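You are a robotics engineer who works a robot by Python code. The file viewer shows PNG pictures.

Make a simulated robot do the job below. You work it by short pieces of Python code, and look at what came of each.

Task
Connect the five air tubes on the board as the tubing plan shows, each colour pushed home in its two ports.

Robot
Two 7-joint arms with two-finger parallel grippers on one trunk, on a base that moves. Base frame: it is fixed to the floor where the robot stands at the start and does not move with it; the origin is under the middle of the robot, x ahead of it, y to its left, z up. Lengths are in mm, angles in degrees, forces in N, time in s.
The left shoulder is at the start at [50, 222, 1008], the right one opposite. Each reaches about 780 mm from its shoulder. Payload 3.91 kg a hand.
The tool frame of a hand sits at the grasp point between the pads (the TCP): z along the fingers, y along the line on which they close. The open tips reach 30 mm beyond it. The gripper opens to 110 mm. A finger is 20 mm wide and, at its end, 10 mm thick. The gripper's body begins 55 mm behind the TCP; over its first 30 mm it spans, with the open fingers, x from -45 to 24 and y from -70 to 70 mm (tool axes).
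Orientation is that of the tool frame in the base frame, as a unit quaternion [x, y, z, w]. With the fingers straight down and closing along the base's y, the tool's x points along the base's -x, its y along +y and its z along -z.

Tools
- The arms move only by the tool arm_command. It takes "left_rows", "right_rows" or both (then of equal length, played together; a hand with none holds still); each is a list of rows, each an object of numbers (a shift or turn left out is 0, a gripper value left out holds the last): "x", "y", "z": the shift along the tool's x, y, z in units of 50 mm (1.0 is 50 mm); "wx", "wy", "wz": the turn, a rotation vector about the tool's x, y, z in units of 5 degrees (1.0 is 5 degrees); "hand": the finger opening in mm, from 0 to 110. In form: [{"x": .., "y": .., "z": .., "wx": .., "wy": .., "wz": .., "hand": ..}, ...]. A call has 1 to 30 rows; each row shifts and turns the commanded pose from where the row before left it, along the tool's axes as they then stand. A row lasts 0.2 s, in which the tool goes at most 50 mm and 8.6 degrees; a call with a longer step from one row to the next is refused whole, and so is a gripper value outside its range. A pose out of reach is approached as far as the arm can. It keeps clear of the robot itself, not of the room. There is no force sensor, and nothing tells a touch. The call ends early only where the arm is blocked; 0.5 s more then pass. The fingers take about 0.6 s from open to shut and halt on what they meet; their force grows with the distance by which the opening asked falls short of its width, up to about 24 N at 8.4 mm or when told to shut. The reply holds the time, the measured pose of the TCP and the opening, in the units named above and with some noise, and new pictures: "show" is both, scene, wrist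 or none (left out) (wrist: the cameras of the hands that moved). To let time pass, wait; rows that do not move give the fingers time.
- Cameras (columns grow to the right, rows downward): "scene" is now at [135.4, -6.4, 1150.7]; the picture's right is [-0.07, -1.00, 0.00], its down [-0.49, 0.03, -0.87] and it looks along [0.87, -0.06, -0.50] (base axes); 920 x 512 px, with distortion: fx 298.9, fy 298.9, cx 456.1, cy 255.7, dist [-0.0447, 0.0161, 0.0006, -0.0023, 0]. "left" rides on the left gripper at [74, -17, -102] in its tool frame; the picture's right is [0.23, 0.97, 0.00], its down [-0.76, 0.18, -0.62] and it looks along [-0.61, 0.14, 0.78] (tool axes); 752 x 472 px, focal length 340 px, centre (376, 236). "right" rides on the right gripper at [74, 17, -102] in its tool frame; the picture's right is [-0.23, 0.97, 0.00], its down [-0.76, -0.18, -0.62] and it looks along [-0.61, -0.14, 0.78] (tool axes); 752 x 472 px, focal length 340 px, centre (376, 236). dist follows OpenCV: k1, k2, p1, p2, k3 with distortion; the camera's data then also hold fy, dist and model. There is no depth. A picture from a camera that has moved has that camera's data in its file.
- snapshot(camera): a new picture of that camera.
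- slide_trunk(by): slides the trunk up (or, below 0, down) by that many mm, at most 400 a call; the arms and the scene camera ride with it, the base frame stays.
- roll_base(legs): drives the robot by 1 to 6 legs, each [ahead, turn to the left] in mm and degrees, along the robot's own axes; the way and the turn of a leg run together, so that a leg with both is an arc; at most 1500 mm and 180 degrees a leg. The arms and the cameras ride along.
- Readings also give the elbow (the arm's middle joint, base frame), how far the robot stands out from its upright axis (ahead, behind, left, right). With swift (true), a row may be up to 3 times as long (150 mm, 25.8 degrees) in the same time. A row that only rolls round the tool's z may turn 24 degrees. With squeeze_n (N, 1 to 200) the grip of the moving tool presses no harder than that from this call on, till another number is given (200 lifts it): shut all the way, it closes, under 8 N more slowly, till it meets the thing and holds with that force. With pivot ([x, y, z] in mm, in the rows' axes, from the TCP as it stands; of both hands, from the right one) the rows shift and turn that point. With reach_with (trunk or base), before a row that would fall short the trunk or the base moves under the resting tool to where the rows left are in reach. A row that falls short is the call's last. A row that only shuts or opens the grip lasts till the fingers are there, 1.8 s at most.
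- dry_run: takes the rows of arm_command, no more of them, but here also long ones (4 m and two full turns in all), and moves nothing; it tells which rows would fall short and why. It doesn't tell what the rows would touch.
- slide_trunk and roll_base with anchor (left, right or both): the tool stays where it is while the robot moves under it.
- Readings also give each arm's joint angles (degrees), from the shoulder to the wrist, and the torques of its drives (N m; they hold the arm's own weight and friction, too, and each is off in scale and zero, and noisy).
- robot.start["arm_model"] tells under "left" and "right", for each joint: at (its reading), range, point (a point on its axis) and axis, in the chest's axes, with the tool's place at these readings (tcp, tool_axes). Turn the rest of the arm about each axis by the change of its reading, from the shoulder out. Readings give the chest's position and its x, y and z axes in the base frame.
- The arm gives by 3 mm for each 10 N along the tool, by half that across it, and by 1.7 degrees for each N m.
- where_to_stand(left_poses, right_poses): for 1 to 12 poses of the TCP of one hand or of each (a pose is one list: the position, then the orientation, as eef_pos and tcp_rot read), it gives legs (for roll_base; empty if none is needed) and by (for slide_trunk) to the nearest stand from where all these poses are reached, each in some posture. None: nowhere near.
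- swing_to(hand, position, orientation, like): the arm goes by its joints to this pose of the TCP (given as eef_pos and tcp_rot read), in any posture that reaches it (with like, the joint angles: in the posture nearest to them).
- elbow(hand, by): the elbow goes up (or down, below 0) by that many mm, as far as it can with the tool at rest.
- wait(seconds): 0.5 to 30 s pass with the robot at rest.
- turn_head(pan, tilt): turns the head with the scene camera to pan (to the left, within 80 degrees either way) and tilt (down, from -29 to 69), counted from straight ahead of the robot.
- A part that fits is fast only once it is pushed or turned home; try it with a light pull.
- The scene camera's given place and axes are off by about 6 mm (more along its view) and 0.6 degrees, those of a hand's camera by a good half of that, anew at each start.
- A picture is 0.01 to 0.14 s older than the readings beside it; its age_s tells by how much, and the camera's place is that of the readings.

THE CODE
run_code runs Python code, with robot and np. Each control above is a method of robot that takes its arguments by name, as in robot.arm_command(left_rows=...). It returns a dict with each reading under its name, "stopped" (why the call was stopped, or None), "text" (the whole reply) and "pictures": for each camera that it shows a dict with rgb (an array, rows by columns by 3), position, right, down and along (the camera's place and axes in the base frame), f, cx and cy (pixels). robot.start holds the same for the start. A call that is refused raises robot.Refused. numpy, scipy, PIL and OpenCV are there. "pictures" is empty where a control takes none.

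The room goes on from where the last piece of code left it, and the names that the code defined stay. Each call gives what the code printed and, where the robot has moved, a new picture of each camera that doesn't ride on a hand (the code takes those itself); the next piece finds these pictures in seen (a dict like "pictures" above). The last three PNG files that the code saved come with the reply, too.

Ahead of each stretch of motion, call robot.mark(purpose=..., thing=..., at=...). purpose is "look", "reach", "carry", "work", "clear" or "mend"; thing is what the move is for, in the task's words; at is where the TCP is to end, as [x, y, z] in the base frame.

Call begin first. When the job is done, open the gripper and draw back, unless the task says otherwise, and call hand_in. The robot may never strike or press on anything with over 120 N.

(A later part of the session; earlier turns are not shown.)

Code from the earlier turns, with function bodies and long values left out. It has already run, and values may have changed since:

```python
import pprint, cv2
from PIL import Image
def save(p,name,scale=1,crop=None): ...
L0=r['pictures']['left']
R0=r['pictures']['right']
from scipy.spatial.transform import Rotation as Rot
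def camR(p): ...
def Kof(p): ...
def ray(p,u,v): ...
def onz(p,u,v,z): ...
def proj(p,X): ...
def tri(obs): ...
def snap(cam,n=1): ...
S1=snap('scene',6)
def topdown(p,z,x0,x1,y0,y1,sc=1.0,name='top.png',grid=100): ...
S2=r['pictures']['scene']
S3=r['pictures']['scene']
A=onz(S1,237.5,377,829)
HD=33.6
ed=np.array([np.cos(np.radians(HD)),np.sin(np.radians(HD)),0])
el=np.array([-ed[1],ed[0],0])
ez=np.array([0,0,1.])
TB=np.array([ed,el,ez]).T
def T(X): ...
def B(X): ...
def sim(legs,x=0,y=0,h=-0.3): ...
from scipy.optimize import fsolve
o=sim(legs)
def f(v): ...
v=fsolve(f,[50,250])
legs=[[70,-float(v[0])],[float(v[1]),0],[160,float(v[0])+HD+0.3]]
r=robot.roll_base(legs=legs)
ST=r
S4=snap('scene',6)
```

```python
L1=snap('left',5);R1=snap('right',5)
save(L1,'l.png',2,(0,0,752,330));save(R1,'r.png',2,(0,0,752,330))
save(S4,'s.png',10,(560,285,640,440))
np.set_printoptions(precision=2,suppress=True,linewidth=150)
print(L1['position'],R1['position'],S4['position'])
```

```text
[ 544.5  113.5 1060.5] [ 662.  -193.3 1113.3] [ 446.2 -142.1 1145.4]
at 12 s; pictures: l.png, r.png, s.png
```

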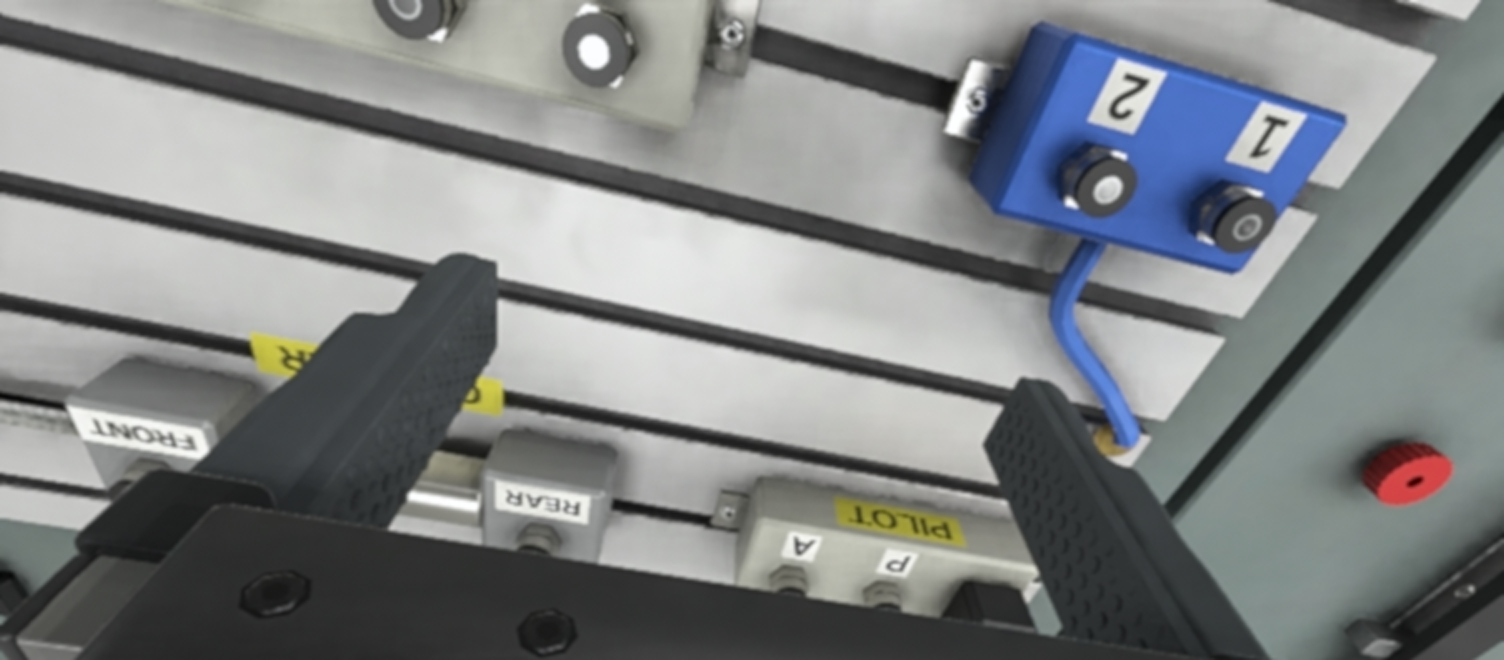

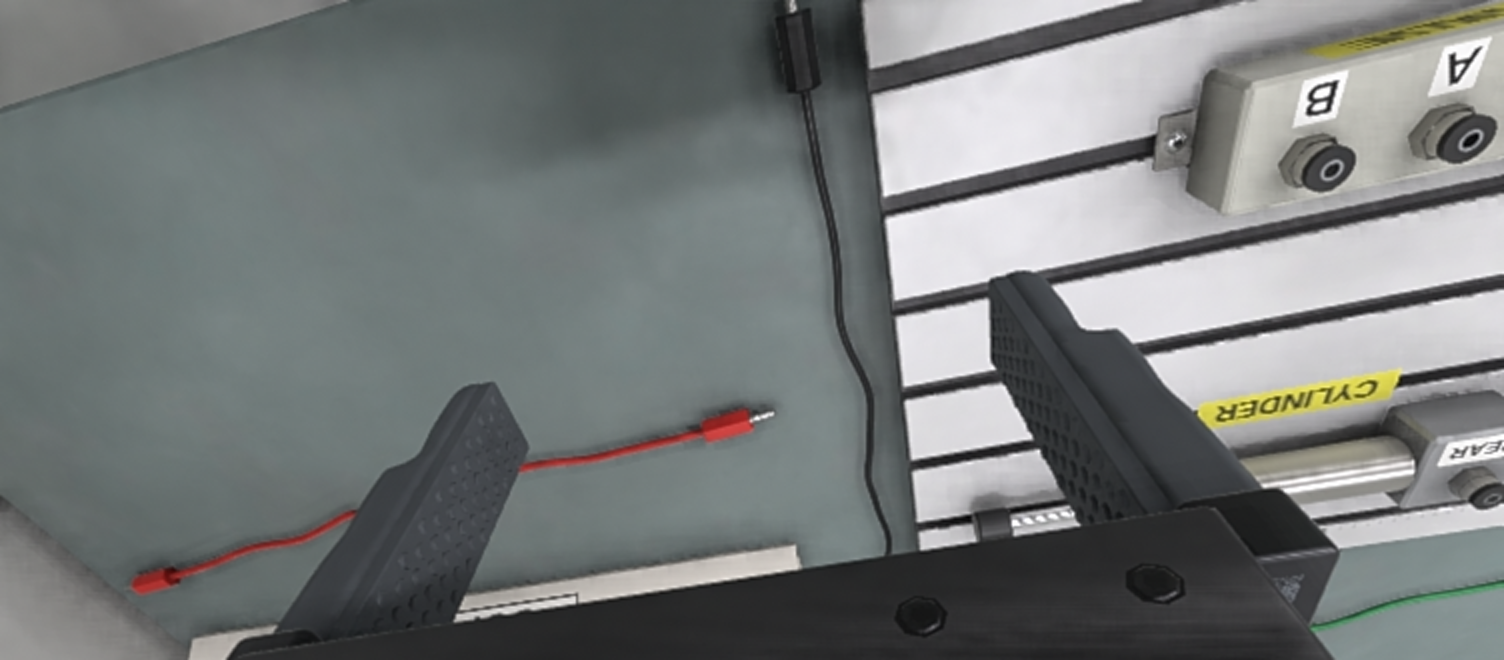

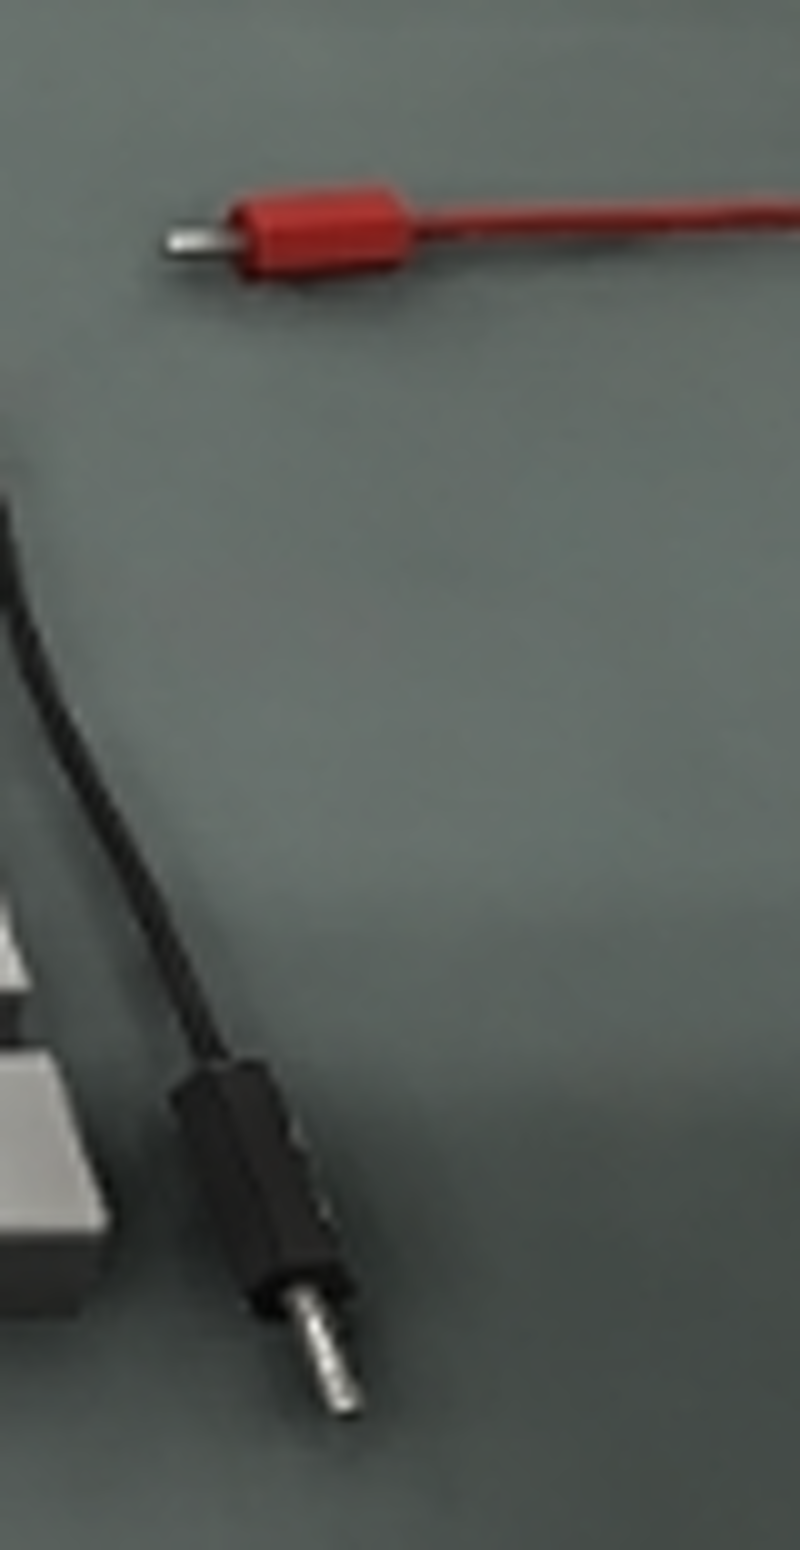

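```python
def tiles(items,name='t.png',half=16,sc=9,cols=5,marks=None,gamma=1.0):
    ims=[]
    for it in items:
        p,u,v=it[:3]; lab=it[3] if len(it)>3 else ''
        n=2*half*sc
        M=np.array([[1/sc,0,u-half],[0,1/sc,v-half]],float)
        im=cv2.warpAffine(p['rgb'],M,(n,n),flags=cv2.INTER_CUBIC|cv2.WARP_INVERSE_MAP)
        if gamma!=1: im=(255*(im/255.)**gamma).astype(np.uint8)
        c=half*sc
        for a,b in [((c-14,c),(c-4,c)),((c+4,c),(c+14,c)),((c,c-14),(c,c-4)),((c,c+4),(c,c+14))]: cv2.line(im,a,b,(255,0,255),1)
        if len(it)>4:
            for poly in it[4]:
                q=((np.atleast_2d(poly)-[u-half,v-half])*sc*16).round().astype(np.int32)
                if len(q)==1: cv2.circle(im,tuple(int(t) for t in q[0]),40,(0,255,255),1,cv2.LINE_AA,4)
                else: cv2.polylines(im,[q],False,(0,255,255),1,cv2.LINE_AA,4)
        cv2.putText(im,f'{lab} {u:.1f},{v:.1f}',(3,14),0,0.5,(255,255,0),1); cv2.rectangle(im,(0,0),(n-1,n-1),(0,0,0),1)
        ims.append(im)
    while len(ims)%cols: ims.append(np.zeros_like(ims[0]))
    Image.fromarray(np.vstack([np.hstack(ims[i:i+cols]) for i in range(0,len(ims),cols)])).save(name)
ob={'S4':dict(S1=(204.5,329),S2=(238,329),Z=(342.5,328.5),P=(375.5,328.5),A=(409.5,328.3),B=(443,328.2),PP=(296,253),PA=(319.5,253),RE=(379,252.5),FR=(460,251.5)),
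'L1':dict(S1=(623.5,113.5),S2=(553.5,93.5),Z=(296,24.5),P=(202,2)),
'R1':dict(B=(665.5,84),A=(735,68.5),RE=(746,248)),
'L0':dict(S1=(450,250),S2=(394.5,264)),
'R0':dict(Z=(711.5,274),RE=(745,348)),
'S1':dict(S1=(264,303),S2=(293,292),Z=(371.5,266),P=(392.5,259.3),A=(411.8,253.3),B=(430,247.3),RE=(343,232.5),FR=(399.5,218))}
PIC=dict(S4=S4,L1=L1,R1=R1,L0=L0,R0=R0,S1=S1,S2=S2,S3=S3)
it=[(PIC[k],*uv,k+':'+n) for k in ['S4','S1'] for n,uv in ob[k].items()]
tiles(it,'t1.png',10,14,5)
it=[(PIC[k],*uv,k+':'+n) for k in ['L1','R1','L0','R0'] for n,uv in ob[k].items()]
tiles(it,'t2.png',22,8,4)
```

```text
at 12 s; pictures: t1.png, t2.png
```

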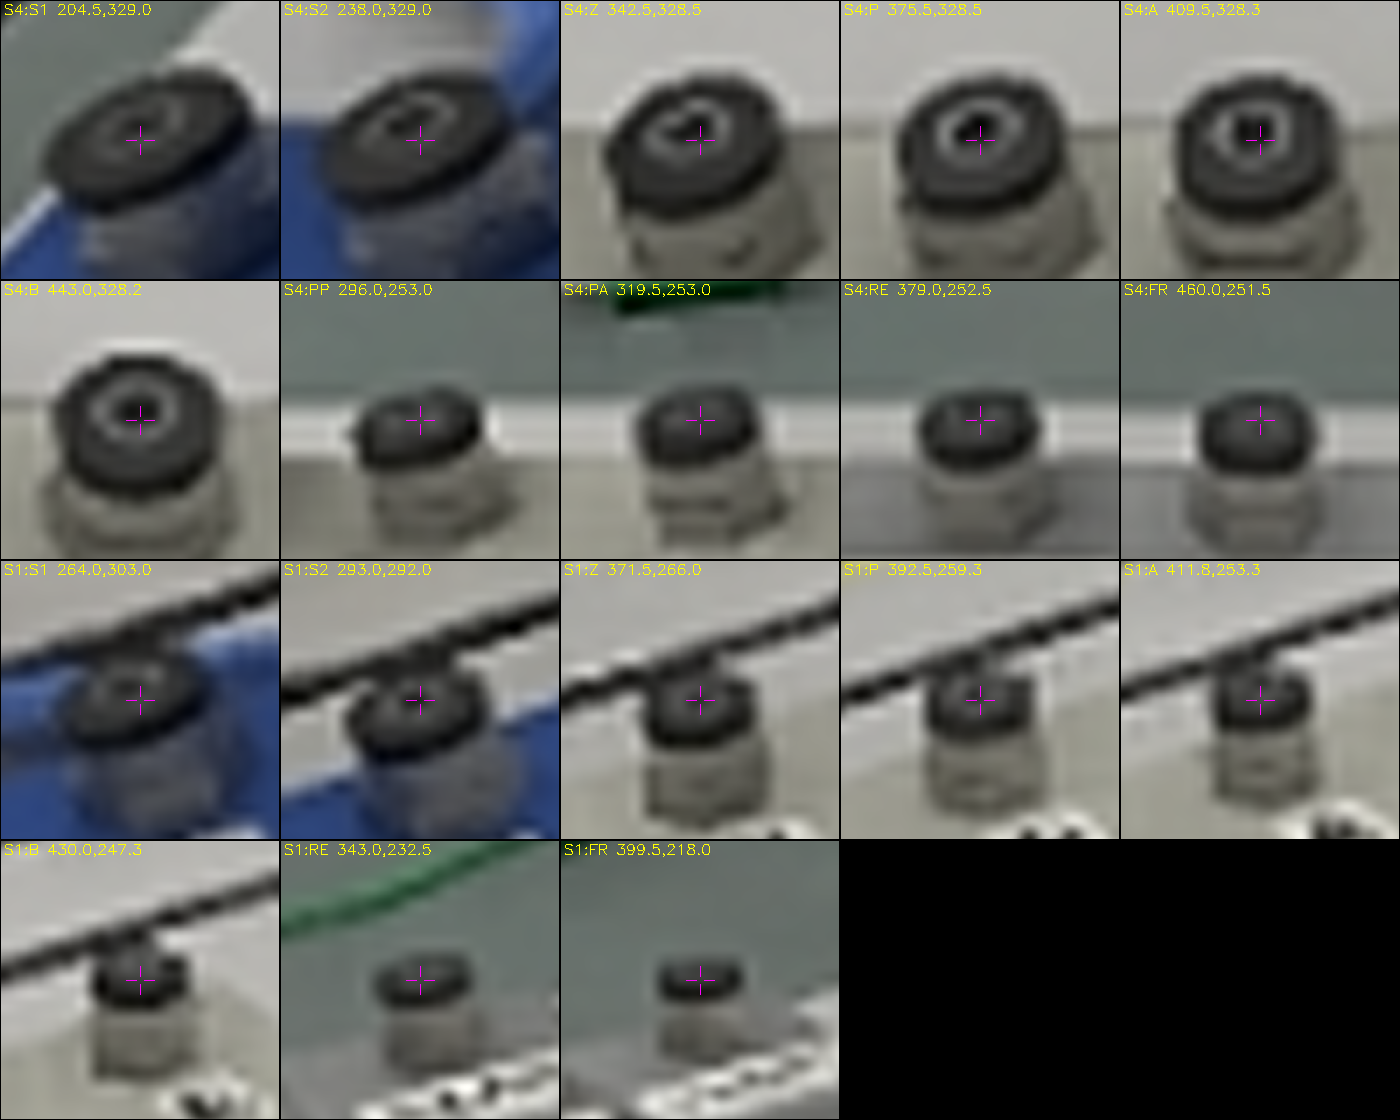

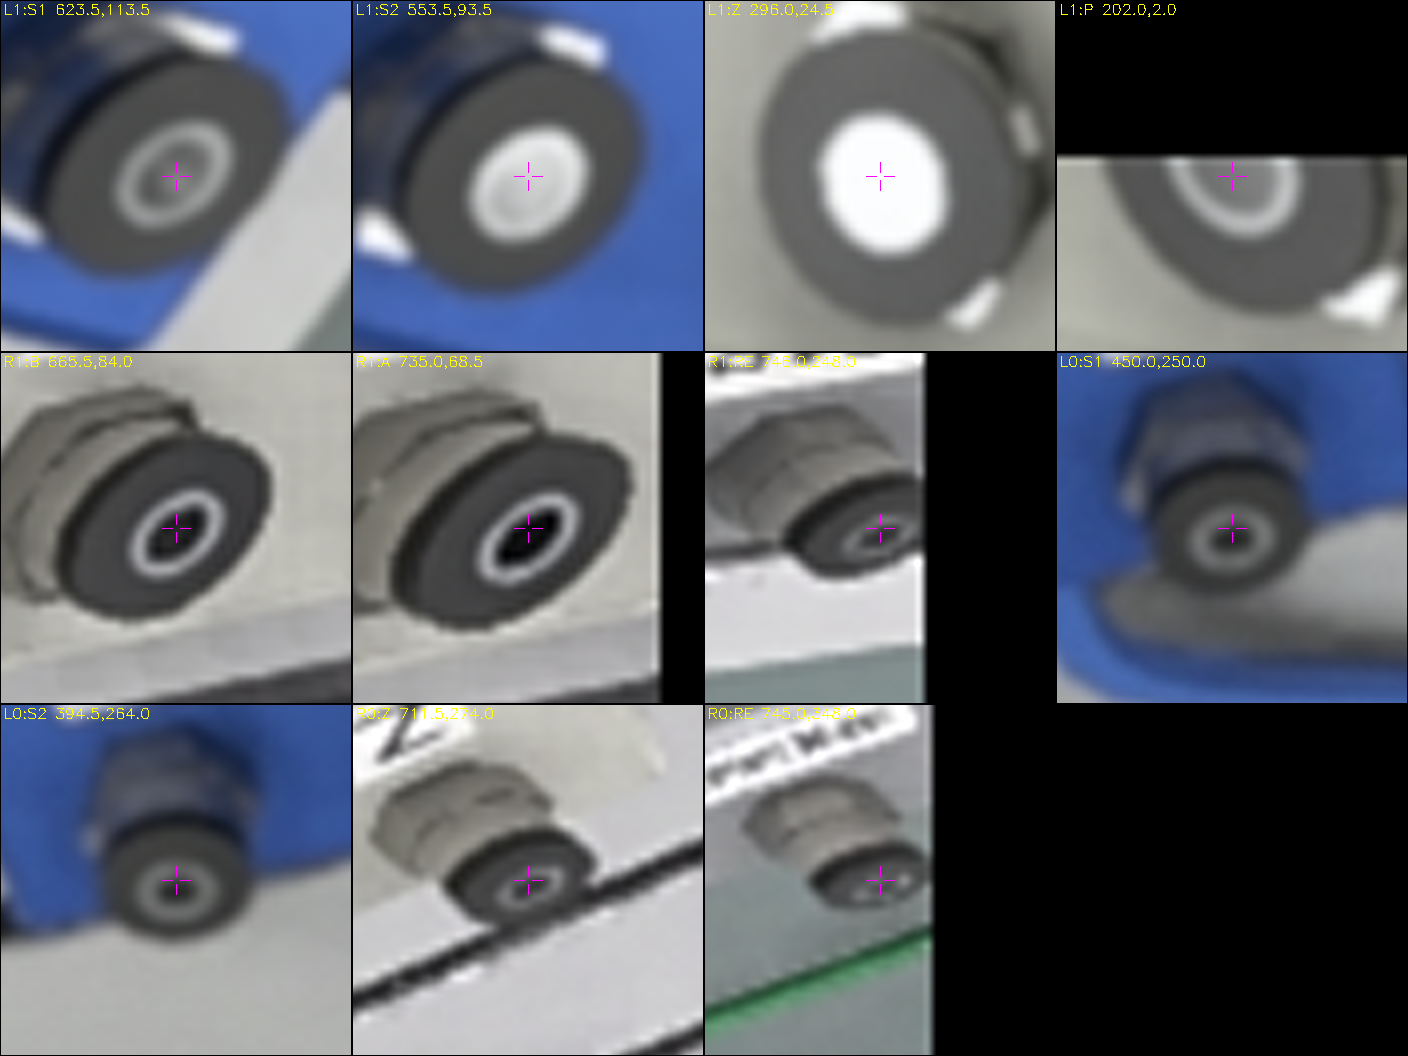

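```python
np.set_printoptions(precision=3,suppress=True,linewidth=150)
for c in ['left','right','scene']:
    for i in range(3):
        r=robot.snapshot(camera=c); p=r['pictures'][c]; print(c,p['position'],p['along'],p['right'])
print(r.keys())
print(L0['position'],L0['along'],R0['position'])
print(ST['left_eef_pos'],ST['left_tcp_rot'],ST['right_eef_pos'],ST['right_tcp_rot'])
```

```text
left [ 544.5  113.5 1060.5] [ 0.433  0.448 -0.782] [-0.719  0.696  0.001]
left [ 544.5  113.5 1060.5] [ 0.433  0.448 -0.782] [-0.719  0.696  0.001]
left [ 544.5  113.5 1060.5] [ 0.433  0.448 -0.782] [-0.719  0.696  0.001]
right [ 662.  -193.3 1113.3] [ 0.586  0.21  -0.782] [-0.337  0.942  0.   ]
right [ 662.  -193.3 1113.3] [ 0.586  0.21  -0.782] [-0.337  0.942  0.   ]
right [ 662.  -193.3 1113.3] [ 0.586  0.21  -0.782] [-0.337  0.942  0.   ]
scene [ 446.2 -142.1 1145.4] [ 0.706  0.453 -0.544] [ 0.54  -0.842  0.   ]
scene [ 446.2 -142.1 1145.4] [ 0.706  0.453 -0.544] [ 0.54  -0.842  0.   ]
scene [ 446.2 -142.1 1145.4] [ 0.706  0.453 -0.544] [ 0.54  -0.842  0.   ]
dict_keys(['stopped', 'text', 'taken', 'pictures'])
[ 356.1  162.1 1057.5] [ 0.607  0.142 -0.782] [ 288.8 -161.  1113.3]
[596.7, 169.5, 959.0] [-0.282, 0.959, 0.0, 0.0] [734.1, -168.0, 1011.4] [-0.281, 0.96, 0.0, 0.001]
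at 12 s; pictures: none, as the robot has not moved
```

```python
def pose(r,h): return np.array(r[h+'_eef_pos'],float),Rot.from_quat(r[h+'_tcp_rot']).as_matrix()
for i in range(2):
    r=robot.wait(seconds=0.5)
    for h in ['left','right']:
        p=robot.snapshot(camera=h)['pictures'][h]; X,R=pose(r,h)
        print(h,X,r[h+'_tcp_rot'],p['position'],(p['position']-X)@R, p['along']@R)
    print(r['robot x, y, heading'],r['chest position'],robot.snapshot(camera='scene')['pictures']['scene']['position'])
ST=r
```

```text
left [596.7 169.6 958.9] [-0.282, 0.959, 0.0, 0.0] [ 544.5  113.7 1060.4] [  74.15   -18.746 -101.5  ] [-0.607  0.143  0.782]
right [ 734.2 -167.7 1011.2] [-0.281, 0.96, 0.0, 0.001] [ 662.2 -193.1 1113.2] [  74.136   17.375 -102.152] [-0.605 -0.139  0.784]
[331.6, -212.0, 32.7] [333.8, -214.8, 1008.7] [ 446.3 -141.9 1145.3]
left [596.7 169.6 958.9] [-0.283, 0.959, 0.0, 0.0] [ 544.5  113.7 1060.4] [  74.186  -18.604 -101.5  ] [-0.607  0.141  0.782]
right [ 734.2 -167.6 1011.3] [-0.281, 0.96, 0.0, 0.001] [ 662.2 -193.  1113.2] [  74.136   17.375 -102.052] [-0.605 -0.139  0.784]
[331.6, -212.0, 32.7] [333.8, -214.8, 1008.7] [ 446.4 -141.9 1145.3]
at 13 s; pictures: scene
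```

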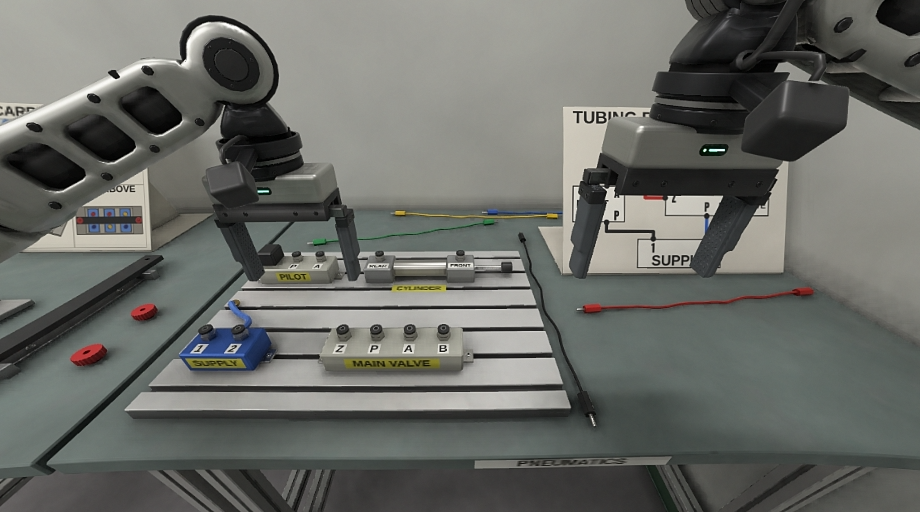

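```python
ob={'S4':dict(S1=(204.9,328.2),S2=(237.1,327.8),Z=(341.7,327.7),P=(375.3,327.7),A=(409,327.6),B=(442.8,327.5),PP=(295.7,252.7),PA=(319.1,252.7),RE=(378.7,252.3),FR=(459.7,251.7)),
'L1':dict(S1=(623.3,113.2),S2=(553.5,94.4),Z=(296.3,25.4),P=(202.2,1.4)),
'R1':dict(B=(665.6,84.6),A=(735,69.1),RE=(745.3,248.8)),
'L0':dict(S1=(449.8,251.2),S2=(394.6,265.3)),
'R0':dict(Z=(711.6,274.6),RE=(744.8,348.3)),
'S1':dict(S1=(263.4,302.2),S2=(292.7,291.9),Z=(371.1,265.8),P=(392.2,258.9),A=(411.7,252.8),B=(429.7,246.9),RE=(343,232.0),FR=(399.4,217.3))}
cand={'S4':dict(rtip=(576.5,309.3),ktip=(594.5,426),rfar=(814,292),cFL=(124.5,409.5),cFR=(570.5,408),scrB=(468,354.5),scrS=(269,355),cBR=(519,250.5),card=(562,274.3),card2=(537.5,226.5)),
'R1':dict(rtip=(387,207),rfar=(64,292),scrB=(588.5,70.5),card=(398,273)),
'L1':dict(scrS=(488,49.5),scrZ=(365.5,16)),
'L0':dict(cFL=(500,98.5),scrZ=(281,254)),
'S1':dict(rtip=(478.5,231.5),ktip=(519,264),cFL=(237.5,377),cFR=(506,260),scrS=(318.5,309),card=(458,220),card2=(424,203),scrZ=(360,294)),
'S2':dict(cFL=(257,152),cFR=(543,40),ktip=(556,50)),
'S3':dict(rtip=(182,180.5),cFR=(235,199))}
it=[(PIC[k],*uv,k+':'+n) for k in cand for n,uv in cand[k].items()]
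tiles(it,'t1.png',10,11,7)
```

```text
at 13 s; pictures: t1.png
```

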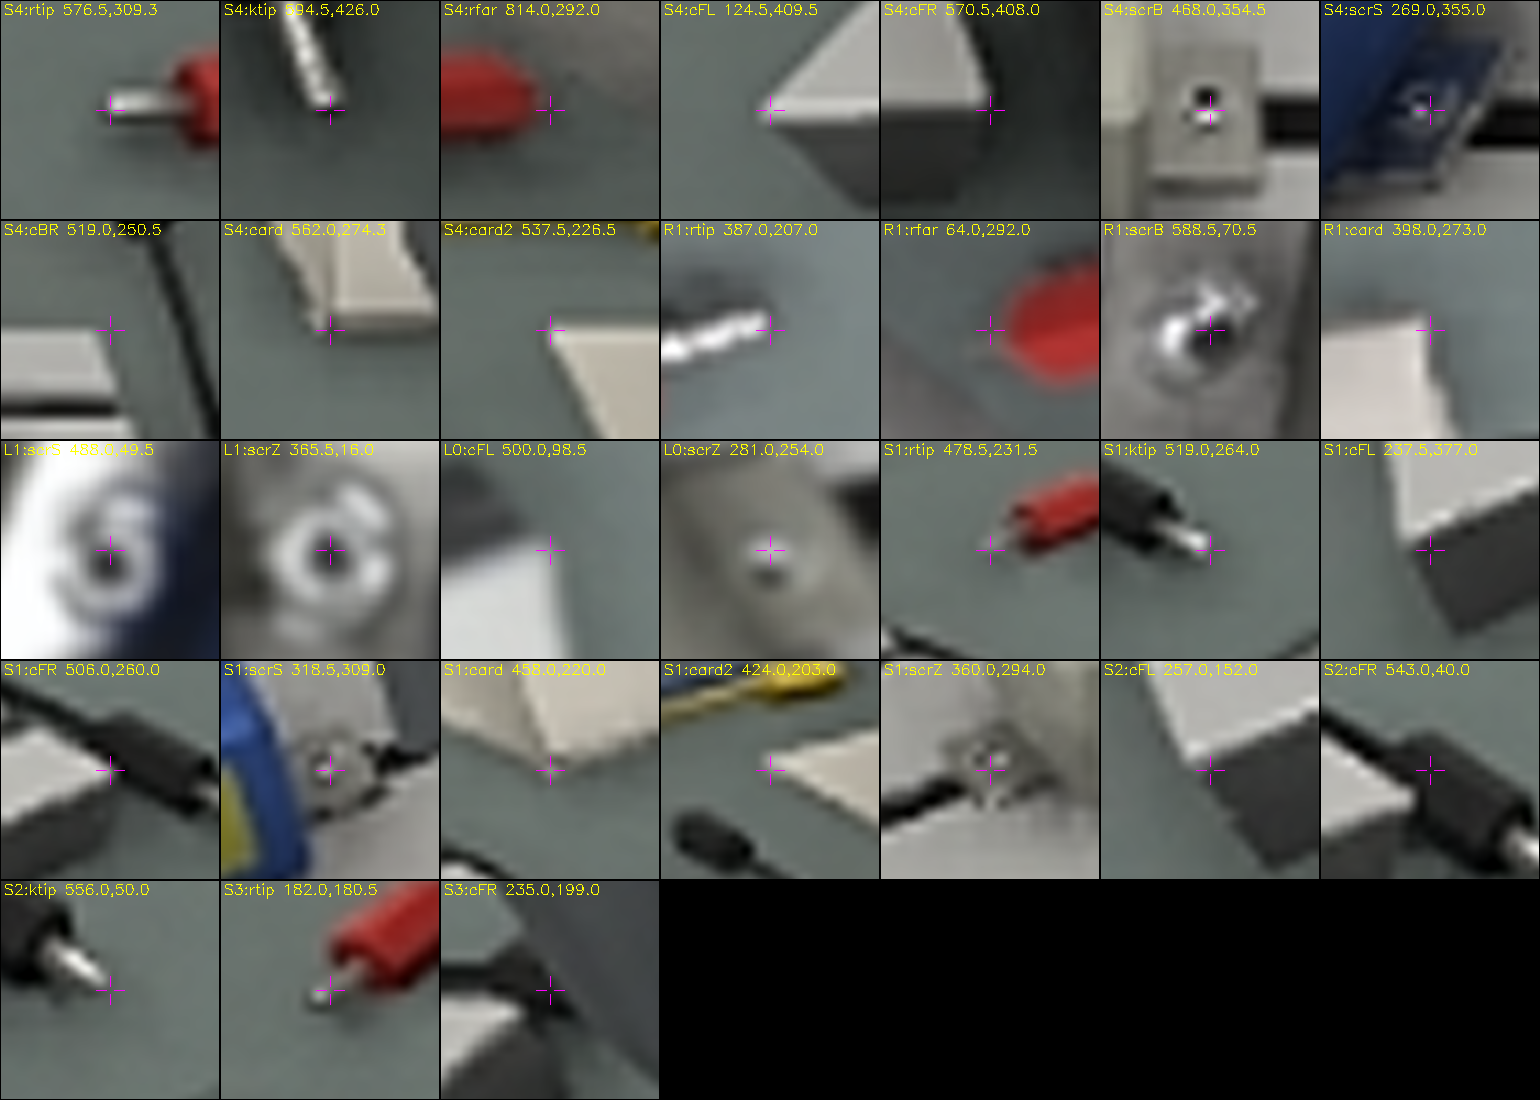

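```python
ex={'S4':dict(rtip=(576.3,308.8),ktip=(594.1,425.7),cFL=(123.6,410.3),cFR=(570.5,407.7),scrB=(467.8,354.1),scrS=(268.4,354.5),cBR=(517.6,250.5),card2=(537.3,226.0)),
'R1':dict(rtip=(386.9,206.4),scrB=(588.2,70.8)),
'L1':dict(scrS=(487.8,50.7),scrZ=(365.3,16.6)),
'L0':dict(cFL=(499.8,97.2),scrZ=(280.9,255.2)),
'S1':dict(ktip=(518.6,263.5),cFL=(235.2,376.7),cFR=(506.6,260),card2=(423.2,202.3),scrZ=(360.3,293.3)),
'S2':dict(cFL=(255.2,151.6),cFR=(541.8,42.8),ktip=(555.6,49.3)),
'S3':dict(rtip=(180.6,181.2),cFR=(232.6,201))}
for k in ex: ob.setdefault(k,{}).update(ex[k])
CAM={k:{'S':'scene','L':'left','R':'right'}[k[0]] for k in PIC}
from scipy.optimize import least_squares
def corr(p,m):
    R=camR(p); U,_,Vt=np.linalg.svd(R); R=U@Vt
    q=dict(p); q['position']=p['position']+R@m[:3]; R2=R@Rot.from_rotvec(np.radians(m[3:])).as_matrix()
    q['right'],q['down'],q['along']=R2.T; return q
def bundle(ob,sp=1.0,sr=0.08,same=(('S1','S2'),('Z','P','A','B'),('PP','PA'),('RE','FR'),('cFL','cFR','cBR')),verbose=True):
    names=sorted({n for k in ob for n in ob[k]}); ks=list(ob)
    X0=[]
    for n in names:
        o=[(PIC[k],*ob[k][n]) for k in ks if n in ob[k]]
        X0.append(tri(o)[0] if len(o)>1 else onz(*o[0],850))
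    cams=['scene','left','right']
    x0=np.concatenate([np.zeros(18+6*len(ks)),np.ravel(X0)])
    def res(x,det=False):
        M=x[:18].reshape(3,6); E=x[18:18+6*len(ks)].reshape(-1,6); X=x[18+6*len(ks):].reshape(-1,3); out=[];D={}
        for i,k in enumerate(ks):
            q=corr(PIC[k],M[cams.index(CAM[k])]+E[i]); ns=list(ob[k])
            e=np.atleast_2d(proj(q,X[[names.index(n) for n in ns]]))-np.array([ob[k][n] for n in ns]); out.append(e.ravel()/0.35); D[k]=dict(zip(ns,e.round(1).tolist()))
        out.append((M/np.array([[4,4,6,.4,.4,.4],[2,2,3,.25,.25,.25],[2,2,3,.25,.25,.25]])).ravel())
        out.append((E/np.array([sp]*3+[sr]*3)).ravel())
        for g in same:
            z=np.array([X[names.index(n),2] for n in g if n in names]); out.append((z-z.mean())/0.05)
        for n in ['PP','PA']:
            if sum(n in ob[k] for k in ks)<2: out.append([(X[names.index(n),2]-X[names.index('Z'),2])/5])
        return (D,M,E,dict(zip(names,X))) if det else np.concatenate(out)
    s=least_squares(res,x0,x_scale='jac'); D,M,E,X=res(s.x,True)
    if verbose:
        print('cost',2*s.cost); print(M); print(dict(zip(ks,E.round(2).tolist()))); print(D)
        for n in names: print(n,T(X[n]).round(1))
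    return dict(zip(cams,M)),dict(zip(ks,E)),X
MT,EE,PT=bundle(ob)
```

```text
cost 27.649720440499483
[[ 2.981 -0.159  1.472  0.268  0.124  0.413]
 [-0.842  1.023  2.475 -0.106  0.025 -0.091]
 [ 1.235 -0.713 -3.298  0.096  0.163 -0.028]]
{'S4': [0.08, 0.53, 0.0, -0.02, -0.0, -0.0], 'L1': [0.03, -0.56, 1.31, -0.0, -0.01, -0.02], 'R1': [-0.04, 0.13, -0.09, -0.01, 0.01, 0.0], 'L0': [-0.24, 0.82, -1.03, -0.01, 0.01, 0.01], 'R0': [0.35, -0.31, -0.27, 0.02, 0.01, -0.01], 'S1': [0.28, -0.09, -0.02, 0.01, 0.02, 0.02], 'S2': [-0.34, -0.16, -0.0, 0.01, -0.02, -0.01], 'S3': [0.16, -0.29, 0.07, 0.01, 0.01, 0.01]}
{'S4': {'S1': [-0.2, -0.1], 'S2': [0.1, 0.2], 'Z': [0.2, 0.3], 'P': [0.1, -0.1], 'A': [-0.1, 0.3], 'B': [-0.0, 0.0], 'PP': [0.0, -0.0], 'PA': [0.0, 0.0], 'RE': [-0.1, -0.1], 'FR': [0.0, -0.1], 'rtip': [0.1, 0.0], 'ktip': [-0.0, -0.1], 'cFL': [0.0, -0.1], 'cFR': [0.1, -0.0], 'scrB': [-0.2, -0.2], 'scrS': [-0.1, 0.0], 'cBR': [-0.0, 0.0], 'card2': [0.1, 0.2]}, 'L1': {'S1': [-0.1, -0.2], 'S2': [0.0, 0.1], 'Z': [0.0, 0.1], 'P': [0.0, -0.0], 'scrS': [-0.0, 0.0], 'scrZ': [-0.0, 0.0]}, 'R1': {'B': [0.1, -0.0], 'A': [-0.0, 0.1], 'RE': [0.0, 0.0], 'rtip': [0.0, 0.0], 'scrB': [-0.1, -0.1]}, 'L0': {'S1': [0.1, 0.2], 'S2': [-0.1, 0.2], 'cFL': [-0.0, -0.2], 'scrZ': [0.1, -0.2]}, 'R0': {'Z': [0.1, -0.0], 'RE': [-0.1, 0.0]}, 'S1': {'S1': [-0.0, 0.0], 'S2': [-0.1, 0.5], 'Z': [0.2, 0.2], 'P': [-0.1, -0.0], 'A': [0.0, -0.3], 'B': [0.1, -0.5], 'RE': [0.1, 0.1], 'FR': [-0.0, 0.2], 'ktip': [0.1, 0.3], 'cFL': [-0.1, -0.2], 'cFR': [-0.1, 0.3], 'card2': [-0.1, -0.2], 'scrZ': [0.1, -0.3]}, 'S2': {'cFL': [-0.0, -0.0], 'cFR': [-0.1, 0.1], 'ktip': [0.1, -0.1]}, 'S3': {'rtip': [-0.0, 0.0], 'cFR': [0.0, -0.1]}}
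A [ 545.9 -316.6  882.1]
B [ 545.5 -356.7  882. ]
FR [ 714.7 -382.   882. ]
P [ 547.2 -276.8  882.1]
PA [ 718.4 -147.7  882.1]
PP [ 719.6 -107.9  882.1]
RE [ 717.1 -247.3  882. ]
S1 [550.1 -70.  882. ]
S2 [ 549.6 -109.9  882. ]
Z [ 547.5 -236.9  882.1]
cBR [ 788.1 -497.9  836.9]
cFL [476.  -13.9 836.9]
cFR [ 468.2 -493.5  836.9]
card2 [ 915.9 -571.3  824. ]
ktip [ 453.2 -515.7  827.2]
rtip [ 629.4 -559.4  828.3]
scrB [ 538.7 -386.5  842. ]
scrS [ 543.  -136.8  841.5]
scrZ [ 542.  -207.9  840.8]
at 13 s; pictures: none, as the robot has not moved
```

```python
np.set_printoptions(precision=1,suppress=True,linewidth=150)
HD=32.7
ed=np.array([np.cos(np.radians(HD)),np.sin(np.radians(HD)),0]); el=np.array([-ed[1],ed[0],0]); TB=np.array([ed,el,ez]).T
for n in PT: print(n,T(PT[n]))
def cc(p,cam): return corr(p,MT[cam])
def totab(p):
    q=dict(p)
    for k in ['position','right','down','along']: q[k]=T(p[k])
    return q
C4=cc(S4,'scene')
topdown(totab(C4),828.5,380,1080,-1000,60,1.4);
print('robot',T([331.6,-212,0]),T(ST['chest position']))
print('table edge',T(onz(C4,300,463,821.5)),T(onz(C4,800,452,821.5)), 'back',T(onz(C4,450,209,821.5)))
print('card top L',tri([(C4,562.5,107),(cc(S1,'scene'),425.5,116)]), T(tri([(C4,562.5,107),(cc(S1,'scene'),425.5,116)])[0]))
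print('card bot L',T(onz(C4,562,273.5,823)),T(onz(C4,784,273,823)))
save(S4,'s.png',6,(295,195,565,260))
```

```text
A [ 550.8 -308.   882.1]
B [ 551.  -348.1  882. ]
FR [ 720.7 -370.8  882. ]
P [ 551.5 -268.2  882.1]
PA [ 720.6 -136.4  882.1]
PP [721.2 -96.6 882.1]
RE [ 720.9 -236.   882. ]
S1 [551.2 -61.4 882. ]
S2 [ 551.2 -101.3  882. ]
Z [ 551.1 -228.3  882.1]
cBR [ 795.8 -485.5  836.9]
cFL [476.1  -6.5 836.9]
cFR [ 475.9 -486.1  836.9]
card2 [ 924.7 -556.9  824. ]
ktip [ 461.2 -508.5  827.2]
rtip [ 638.1 -549.5  828.3]
scrB [ 544.7 -378.   842. ]
scrS [ 545.  -128.3  841.5]
scrZ [ 545.2 -199.4  840.8]
robot [ 164.5 -357.5    0. ] [ 164.9 -361.1 1008.7]
table edge [ 431.8 -211.1  821.5] [ 436.  -708.4  821.5] back [1033.5 -350.1  821.5]
card top L (array([1045.6,    9. , 1084.4]), [0.37, 0.37]) [ 884.8 -557.4 1084.4]
card bot L [ 738.7 -558.6  823. ] [ 734.  -981.2  823. ]
at 13 s; pictures: top.png, s.png
```

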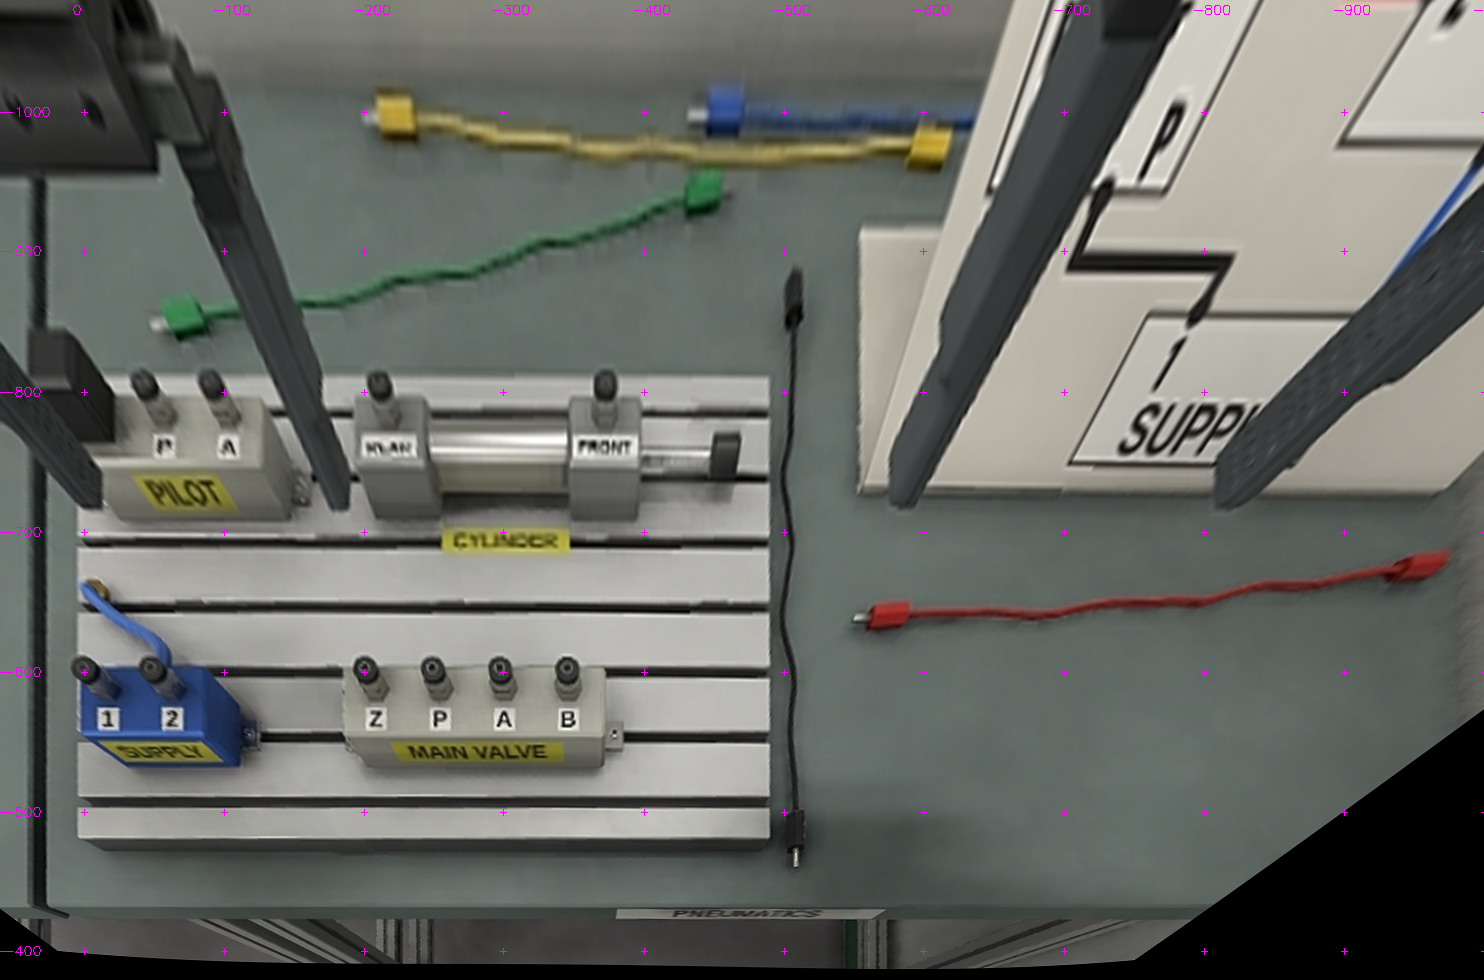

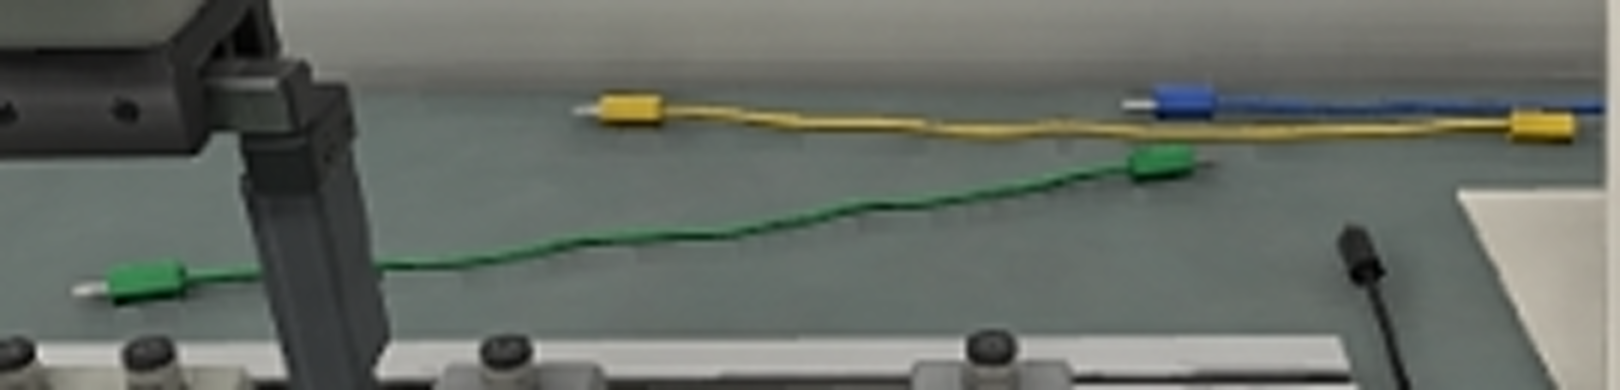

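```python
AM=robot.start['arm_model']
def rv(ax,a):
    K=np.array([[0,-ax[2],ax[1]],[ax[2],0,-ax[0]],[-ax[1],ax[0],0]]); return np.eye(3)+np.sin(a)*K+(1-np.cos(a))*K@K
MOD={h:dict(at=np.array(AM[h]['at']),pt=np.array(AM[h]['point']),ax=np.array(AM[h]['axis'])/np.linalg.norm(AM[h]['axis'],axis=1)[:,None],rng=np.array(AM[h]['range']),tcp=np.array(AM[h]['tcp']),R=np.array(AM[h]['tool_axes']).T) for h in AM}
def fk(h,q):
    m=MOD[h]; R=np.eye(3); t=np.zeros(3); P=[];A=[]
    for i in range(7):
        P.append(R@m['pt'][i]+t); A.append(R@m['ax'][i])
        Ri=rv(m['ax'][i],np.radians(q[i]-m['at'][i])); t=t+R@(m['pt'][i]-Ri@m['pt'][i]); R=R@Ri
    return R@m['tcp']+t,R@m['R'],np.array(P),np.array(A)
def ik(h,X,R,q0,it=60,center=0.0):
    m=MOD[h]; q=np.array(q0,float); lo,hi=m['rng'].T; mid=(lo+hi)/2; hw=(hi-lo)/2
    for k in range(it):
        x,Rc,P,A=fk(h,q); e=np.r_[(X-x)/300,Rot.from_matrix(R@Rc.T).as_rotvec()]
        J=np.vstack([np.cross(A,x-P).T/300,A.T]); s=(q-mid)/hw
        free=np.ones(7)
        for rep in range(3):
            Jf=J*free; Ji=Jf.T@np.linalg.inv(Jf@Jf.T+1e-3*np.eye(6))
            g=-center*(s**7)*(k<it-8)
            dq=np.degrees(Ji@e+(np.eye(7)-Ji@Jf)@(g*free)); 
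            bad=((q<=lo+1e-6)&(dq<0))|((q>=hi-1e-6)&(dq>0))
            if not bad.any(): break
            free[bad]=0
        mx=np.abs(dq).max(); dq*=min(1,15/max(mx,1e-9)); q=np.clip(q+dq,lo,hi)
        if mx<0.02: break
    x,Rc,P,A=fk(h,q)
    return q,np.linalg.norm(X-x),np.degrees(Rot.from_matrix(R@Rc.T).magnitude()),P
def margin(h,q):
    lo,hi=MOD[h]['rng'].T; return np.minimum(q-lo,hi-q)
# poses in table frame. az: azimuth (deg, 0=+d, 90=+l)
def hv(az): return np.array([np.cos(np.radians(az)),np.sin(np.radians(az)),0])
def Rpick(az,th,roll=0):
    # stem along hv(az); camera on the stem side (upper)
    h=hv(az); t=np.radians(th); z=h*np.sin(t)-ez*np.cos(t); x=h*np.cos(t)+ez*np.sin(t)
    return rv(h,np.radians(roll))@np.array([x,np.cross(z,x),z]).T
def Rins(az,th):
    # fingers point toward hv(az); stem down
    return Rpick(az+180,th-90)
GP=lambda th: np.array([-10+0,0,30.])+6*np.array([np.sin(np.radians(th)),0,-np.cos(np.radians(th))])  # grasp point in tool frame (low corner + 6 mm up)
def sols(h,X,R,chest,hd=0,n=10,seed=0):
    Rc=rv(ez,np.radians(hd)); Xc=Rc.T@(np.array(X)-chest); Rr=Rc.T@R; rs=np.random.RandomState(seed); out=[]
    for i in range(n):
        q0=MOD[h]['at']+rs.randn(7)*[30,20,30,15,70,70,90]*(i>0); q0=np.clip(q0,*MOD[h]['rng'].T)
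        q,ep,er,P=ik(h,Xc,Rr,q0,50,0.5)
        if ep<1 and er<0.5 and not any(np.abs(q-o[0]).max()<25 for o in out): out.append((q,margin(h,q).min(),Rc@P[3]+chest))
    return sorted(out,key=lambda o:-o[1])
def show(lab,h,G,R,th,chest,hd=0):
    X=np.array(G)-R@GP(th); s=sols(h,X,R,np.array(chest,float),hd)
    print(lab,h,'none' if not s else '')
    for q,m,e in s[:3]: print('    ',q.round(0),round(m),e.round(0))
PB={k:T(v) for k,v in PT.items()}
import time;t0=time.time()
ch=[165,-361,1060]
show('black pick','right',[487,-508,828],Rpick(180,45),45,ch)
for az in [0,45,70]:
    show(f'PP {az}','right',PB['PP']+[0,0,15],Rins(az,45),45,ch)
show('S1 45','right',PB['S1']+[0,0,15],Rins(45,45),45,ch)
show('S1 45','left',PB['S1']+[0,0,15],Rins(45,45),45,ch)
show('trail','left',[635,-400,843],Rpick(-90,45),45,ch)
show('trail','right',[635,-400,843],Rpick(-90,45),45,ch)
show('red','right',[640,-577,828],Rpick(93,45),45,ch)
print(time.time()-t0)
C2=cc(S2,'scene')
print('back wall floor',T(onz(C2,500,143,0)),T(onz(C2,335,218,0)),T(onz(C2,125,330,0)))
```

```text
black pick right 
     [  93.   34. -109.   93.  -50.   98. -125.] 17 [ 473. -732. 1069.]
PP 0 right none
PP 45 right 
     [  93.  -19.  -98.   51. -107.   45. -144.] 4 [ 490. -469. 1071.]
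PP 70 right none
S1 45 right 
     [  96.  -22.  -97.   82. -126.   61. -108.] 1 [ 483. -455. 1087.]
S1 45 left 
     [ 110.   57. -116.  142.   55. -104.  127.] 2 [ 382.  102. 1113.]
trail left 
     [  97.   27. -111.   91.  -49.   36.  -50.] 36 [ 487.  -19. 1086.]
     [ 53.  20. -49.  91.  81. -76. 143.] 29 [452. -52. 901.]
     [ 72.  29. -76.  91.  99. -57. 143.] 29 [473. -13. 979.]
trail right 
     [ 100.  -16. -122.   55.  -81.  109.  153.] 6 [ 494. -484. 1097.]
     [  98.  -15. -120.   55.   96. -110.  -27.] 5 [ 496. -487. 1091.]
red right 
     [ 72.  59. -78.  84. -55.  71. -78.] 44 [ 379. -828. 1011.]
     [ 108.  -13.  132.   84.   85.   97. -155.] 10 [ 498. -531. 1137.]
     [107. -13. 132.  84. -94. -97.  25.] 10 [ 499. -529. 1135.]
4.057106256484985
back wall floor [1031.8 -951.1    0. ] [1050.9  -30.7    0. ] [1004.7  837.9    0. ]
at 13 s; pictures: none, as the robot has not moved
```

```python
def best(h,G,R,th,chest,hd,n=5):
    s=sols(h,np.array(G)-R@GP(th),R,np.array(chest,float),hd,n)
    s=[o for o in s if o[0][2]<0 and o[2][2]>930]
    return round(s[0][1]) if s else -1
up=np.array([0,0,15.])
keys=[('blk pick','right',[487,-508,828],Rpick(180,45)),('red pick','right',[640,-577,828],Rpick(93,45)),
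('PP45','right',PB['PP']+up,Rins(45,45)),('PA45','right',PB['PA']+up,Rins(45,45)),('RE45','right',PB['RE']+up,Rins(45,45)),('FR30','right',PB['FR']+up,Rins(30,45)),
('S1 45R','right',PB['S1']+up,Rins(45,45)),('Z45R','right',PB['Z']+up,Rins(45,45)),('B60R','right',PB['B']+up,Rins(60,45)),
('trailL','left',[635,-400,843],Rpick(-90,45)),('trailL2','left',[620,-500,828],Rpick(-90,45)),('trailR','right',[635,-400,843],Rpick(-90,45)),('trailR2','right',[620,-500,828],Rpick(-90,45)),
('S1 0L','left',PB['S1']+up,Rins(0,45)),('S1 45L','left',PB['S1']+up,Rins(45,45)),('Z0L','left',PB['Z']+up,Rins(0,45)),('Z45L','left',PB['Z']+up,Rins(45,45)),('A0L','left',PB['A']+up,Rins(0,45)),('B0L','left',PB['B']+up,Rins(0,45))]
print(' '*14,[k[0] for k in keys])
for hd in [0,10,20]:
    for z in [1009,1090,1160]:
        print(hd,z,' '.join('%s:%d'%(k[0],best(k[1],k[2],k[3],45,[165,-361,z],hd)) for k in keys))
```

```text
['blk pick', 'red pick', 'PP45', 'PA45', 'RE45', 'FR30', 'S1 45R', 'Z45R', 'B60R', 'trailL', 'trailL2', 'trailR', 'trailR2', 'S1 0L', 'S1 45L', 'Z0L', 'Z45L', 'A0L', 'B0L']
0 1009 blk pick:14 red pick:40 PP45:4 PA45:13 RE45:32 FR30:41 S1 45R:2 Z45R:26 B60R:13 trailL:27 trailL2:23 trailR:0 trailR2:-1 S1 0L:-1 S1 45L:2 Z0L:-1 Z45L:18 A0L:6 B0L:13
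0 1090 blk pick:18 red pick:45 PP45:4 PA45:13 RE45:31 FR30:35 S1 45R:1 Z45R:26 B60R:13 trailL:31 trailL2:26 trailR:5 trailR2:-1 S1 0L:-1 S1 45L:3 Z0L:-1 Z45L:16 A0L:7 B0L:13
0 1160 blk pick:20 red pick:49 PP45:2 PA45:11 RE45:30 FR30:24 S1 45R:1 Z45R:14 B60R:17 trailL:39 trailL2:31 trailR:6 trailR2:-1 S1 0L:2 S1 45L:8 Z0L:2 Z45L:10 A0L:11 B0L:16
10 1009 blk pick:15 red pick:43 PP45:20 PA45:28 RE45:40 FR30:31 S1 45R:12 Z45R:18 B60R:4 trailL:33 trailL2:22 trailR:-1 trailR2:-1 S1 0L:3 S1 45L:11 Z0L:5 Z45L:24 A0L:14 B0L:20
10 1090 blk pick:19 red pick:51 PP45:19 PA45:27 RE45:41 FR30:31 S1 45R:11 Z45R:18 B60R:5 trailL:35 trailL2:21 trailR:-1 trailR2:-1 S1 0L:3 S1 45L:11 Z0L:5 Z45L:19 A0L:14 B0L:20
10 1160 blk pick:23 red pick:56 PP45:17 PA45:26 RE45:30 FR30:19 S1 45R:10 Z45R:11 B60R:9 trailL:33 trailL2:18 trailR:-1 trailR2:-1 S1 0L:8 S1 45L:13 Z0L:10 Z45L:13 A0L:18 B0L:20
20 1009 blk pick:14 red pick:42 PP45:35 PA45:43 RE45:38 FR30:21 S1 45R:22 Z45R:10 B60R:-1 trailL:21 trailL2:7 trailR:-1 trailR2:-1 S1 0L:11 S1 45L:20 Z0L:13 Z45L:19 A0L:21 B0L:21
20 1090 blk pick:20 red pick:46 PP45:34 PA45:38 RE45:35 FR30:22 S1 45R:21 Z45R:10 B60R:-1 trailL:20 trailL2:6 trailR:-1 trailR2:-1 S1 0L:11 S1 45L:20 Z0L:13 Z45L:17 A0L:21 B0L:20
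20 1160 blk pick:25 red pick:52 PP45:32 PA45:28 RE45:23 FR30:15 S1 45R:19 Z45R:7 B60R:2 trailL:18 trailL2:3 trailR:-1 trailR2:-1 S1 0L:16 S1 45L:17 Z0L:17 Z45L:14 A0L:24 B0L:22
at 13 s; pictures: none, as the robot has not moved
```

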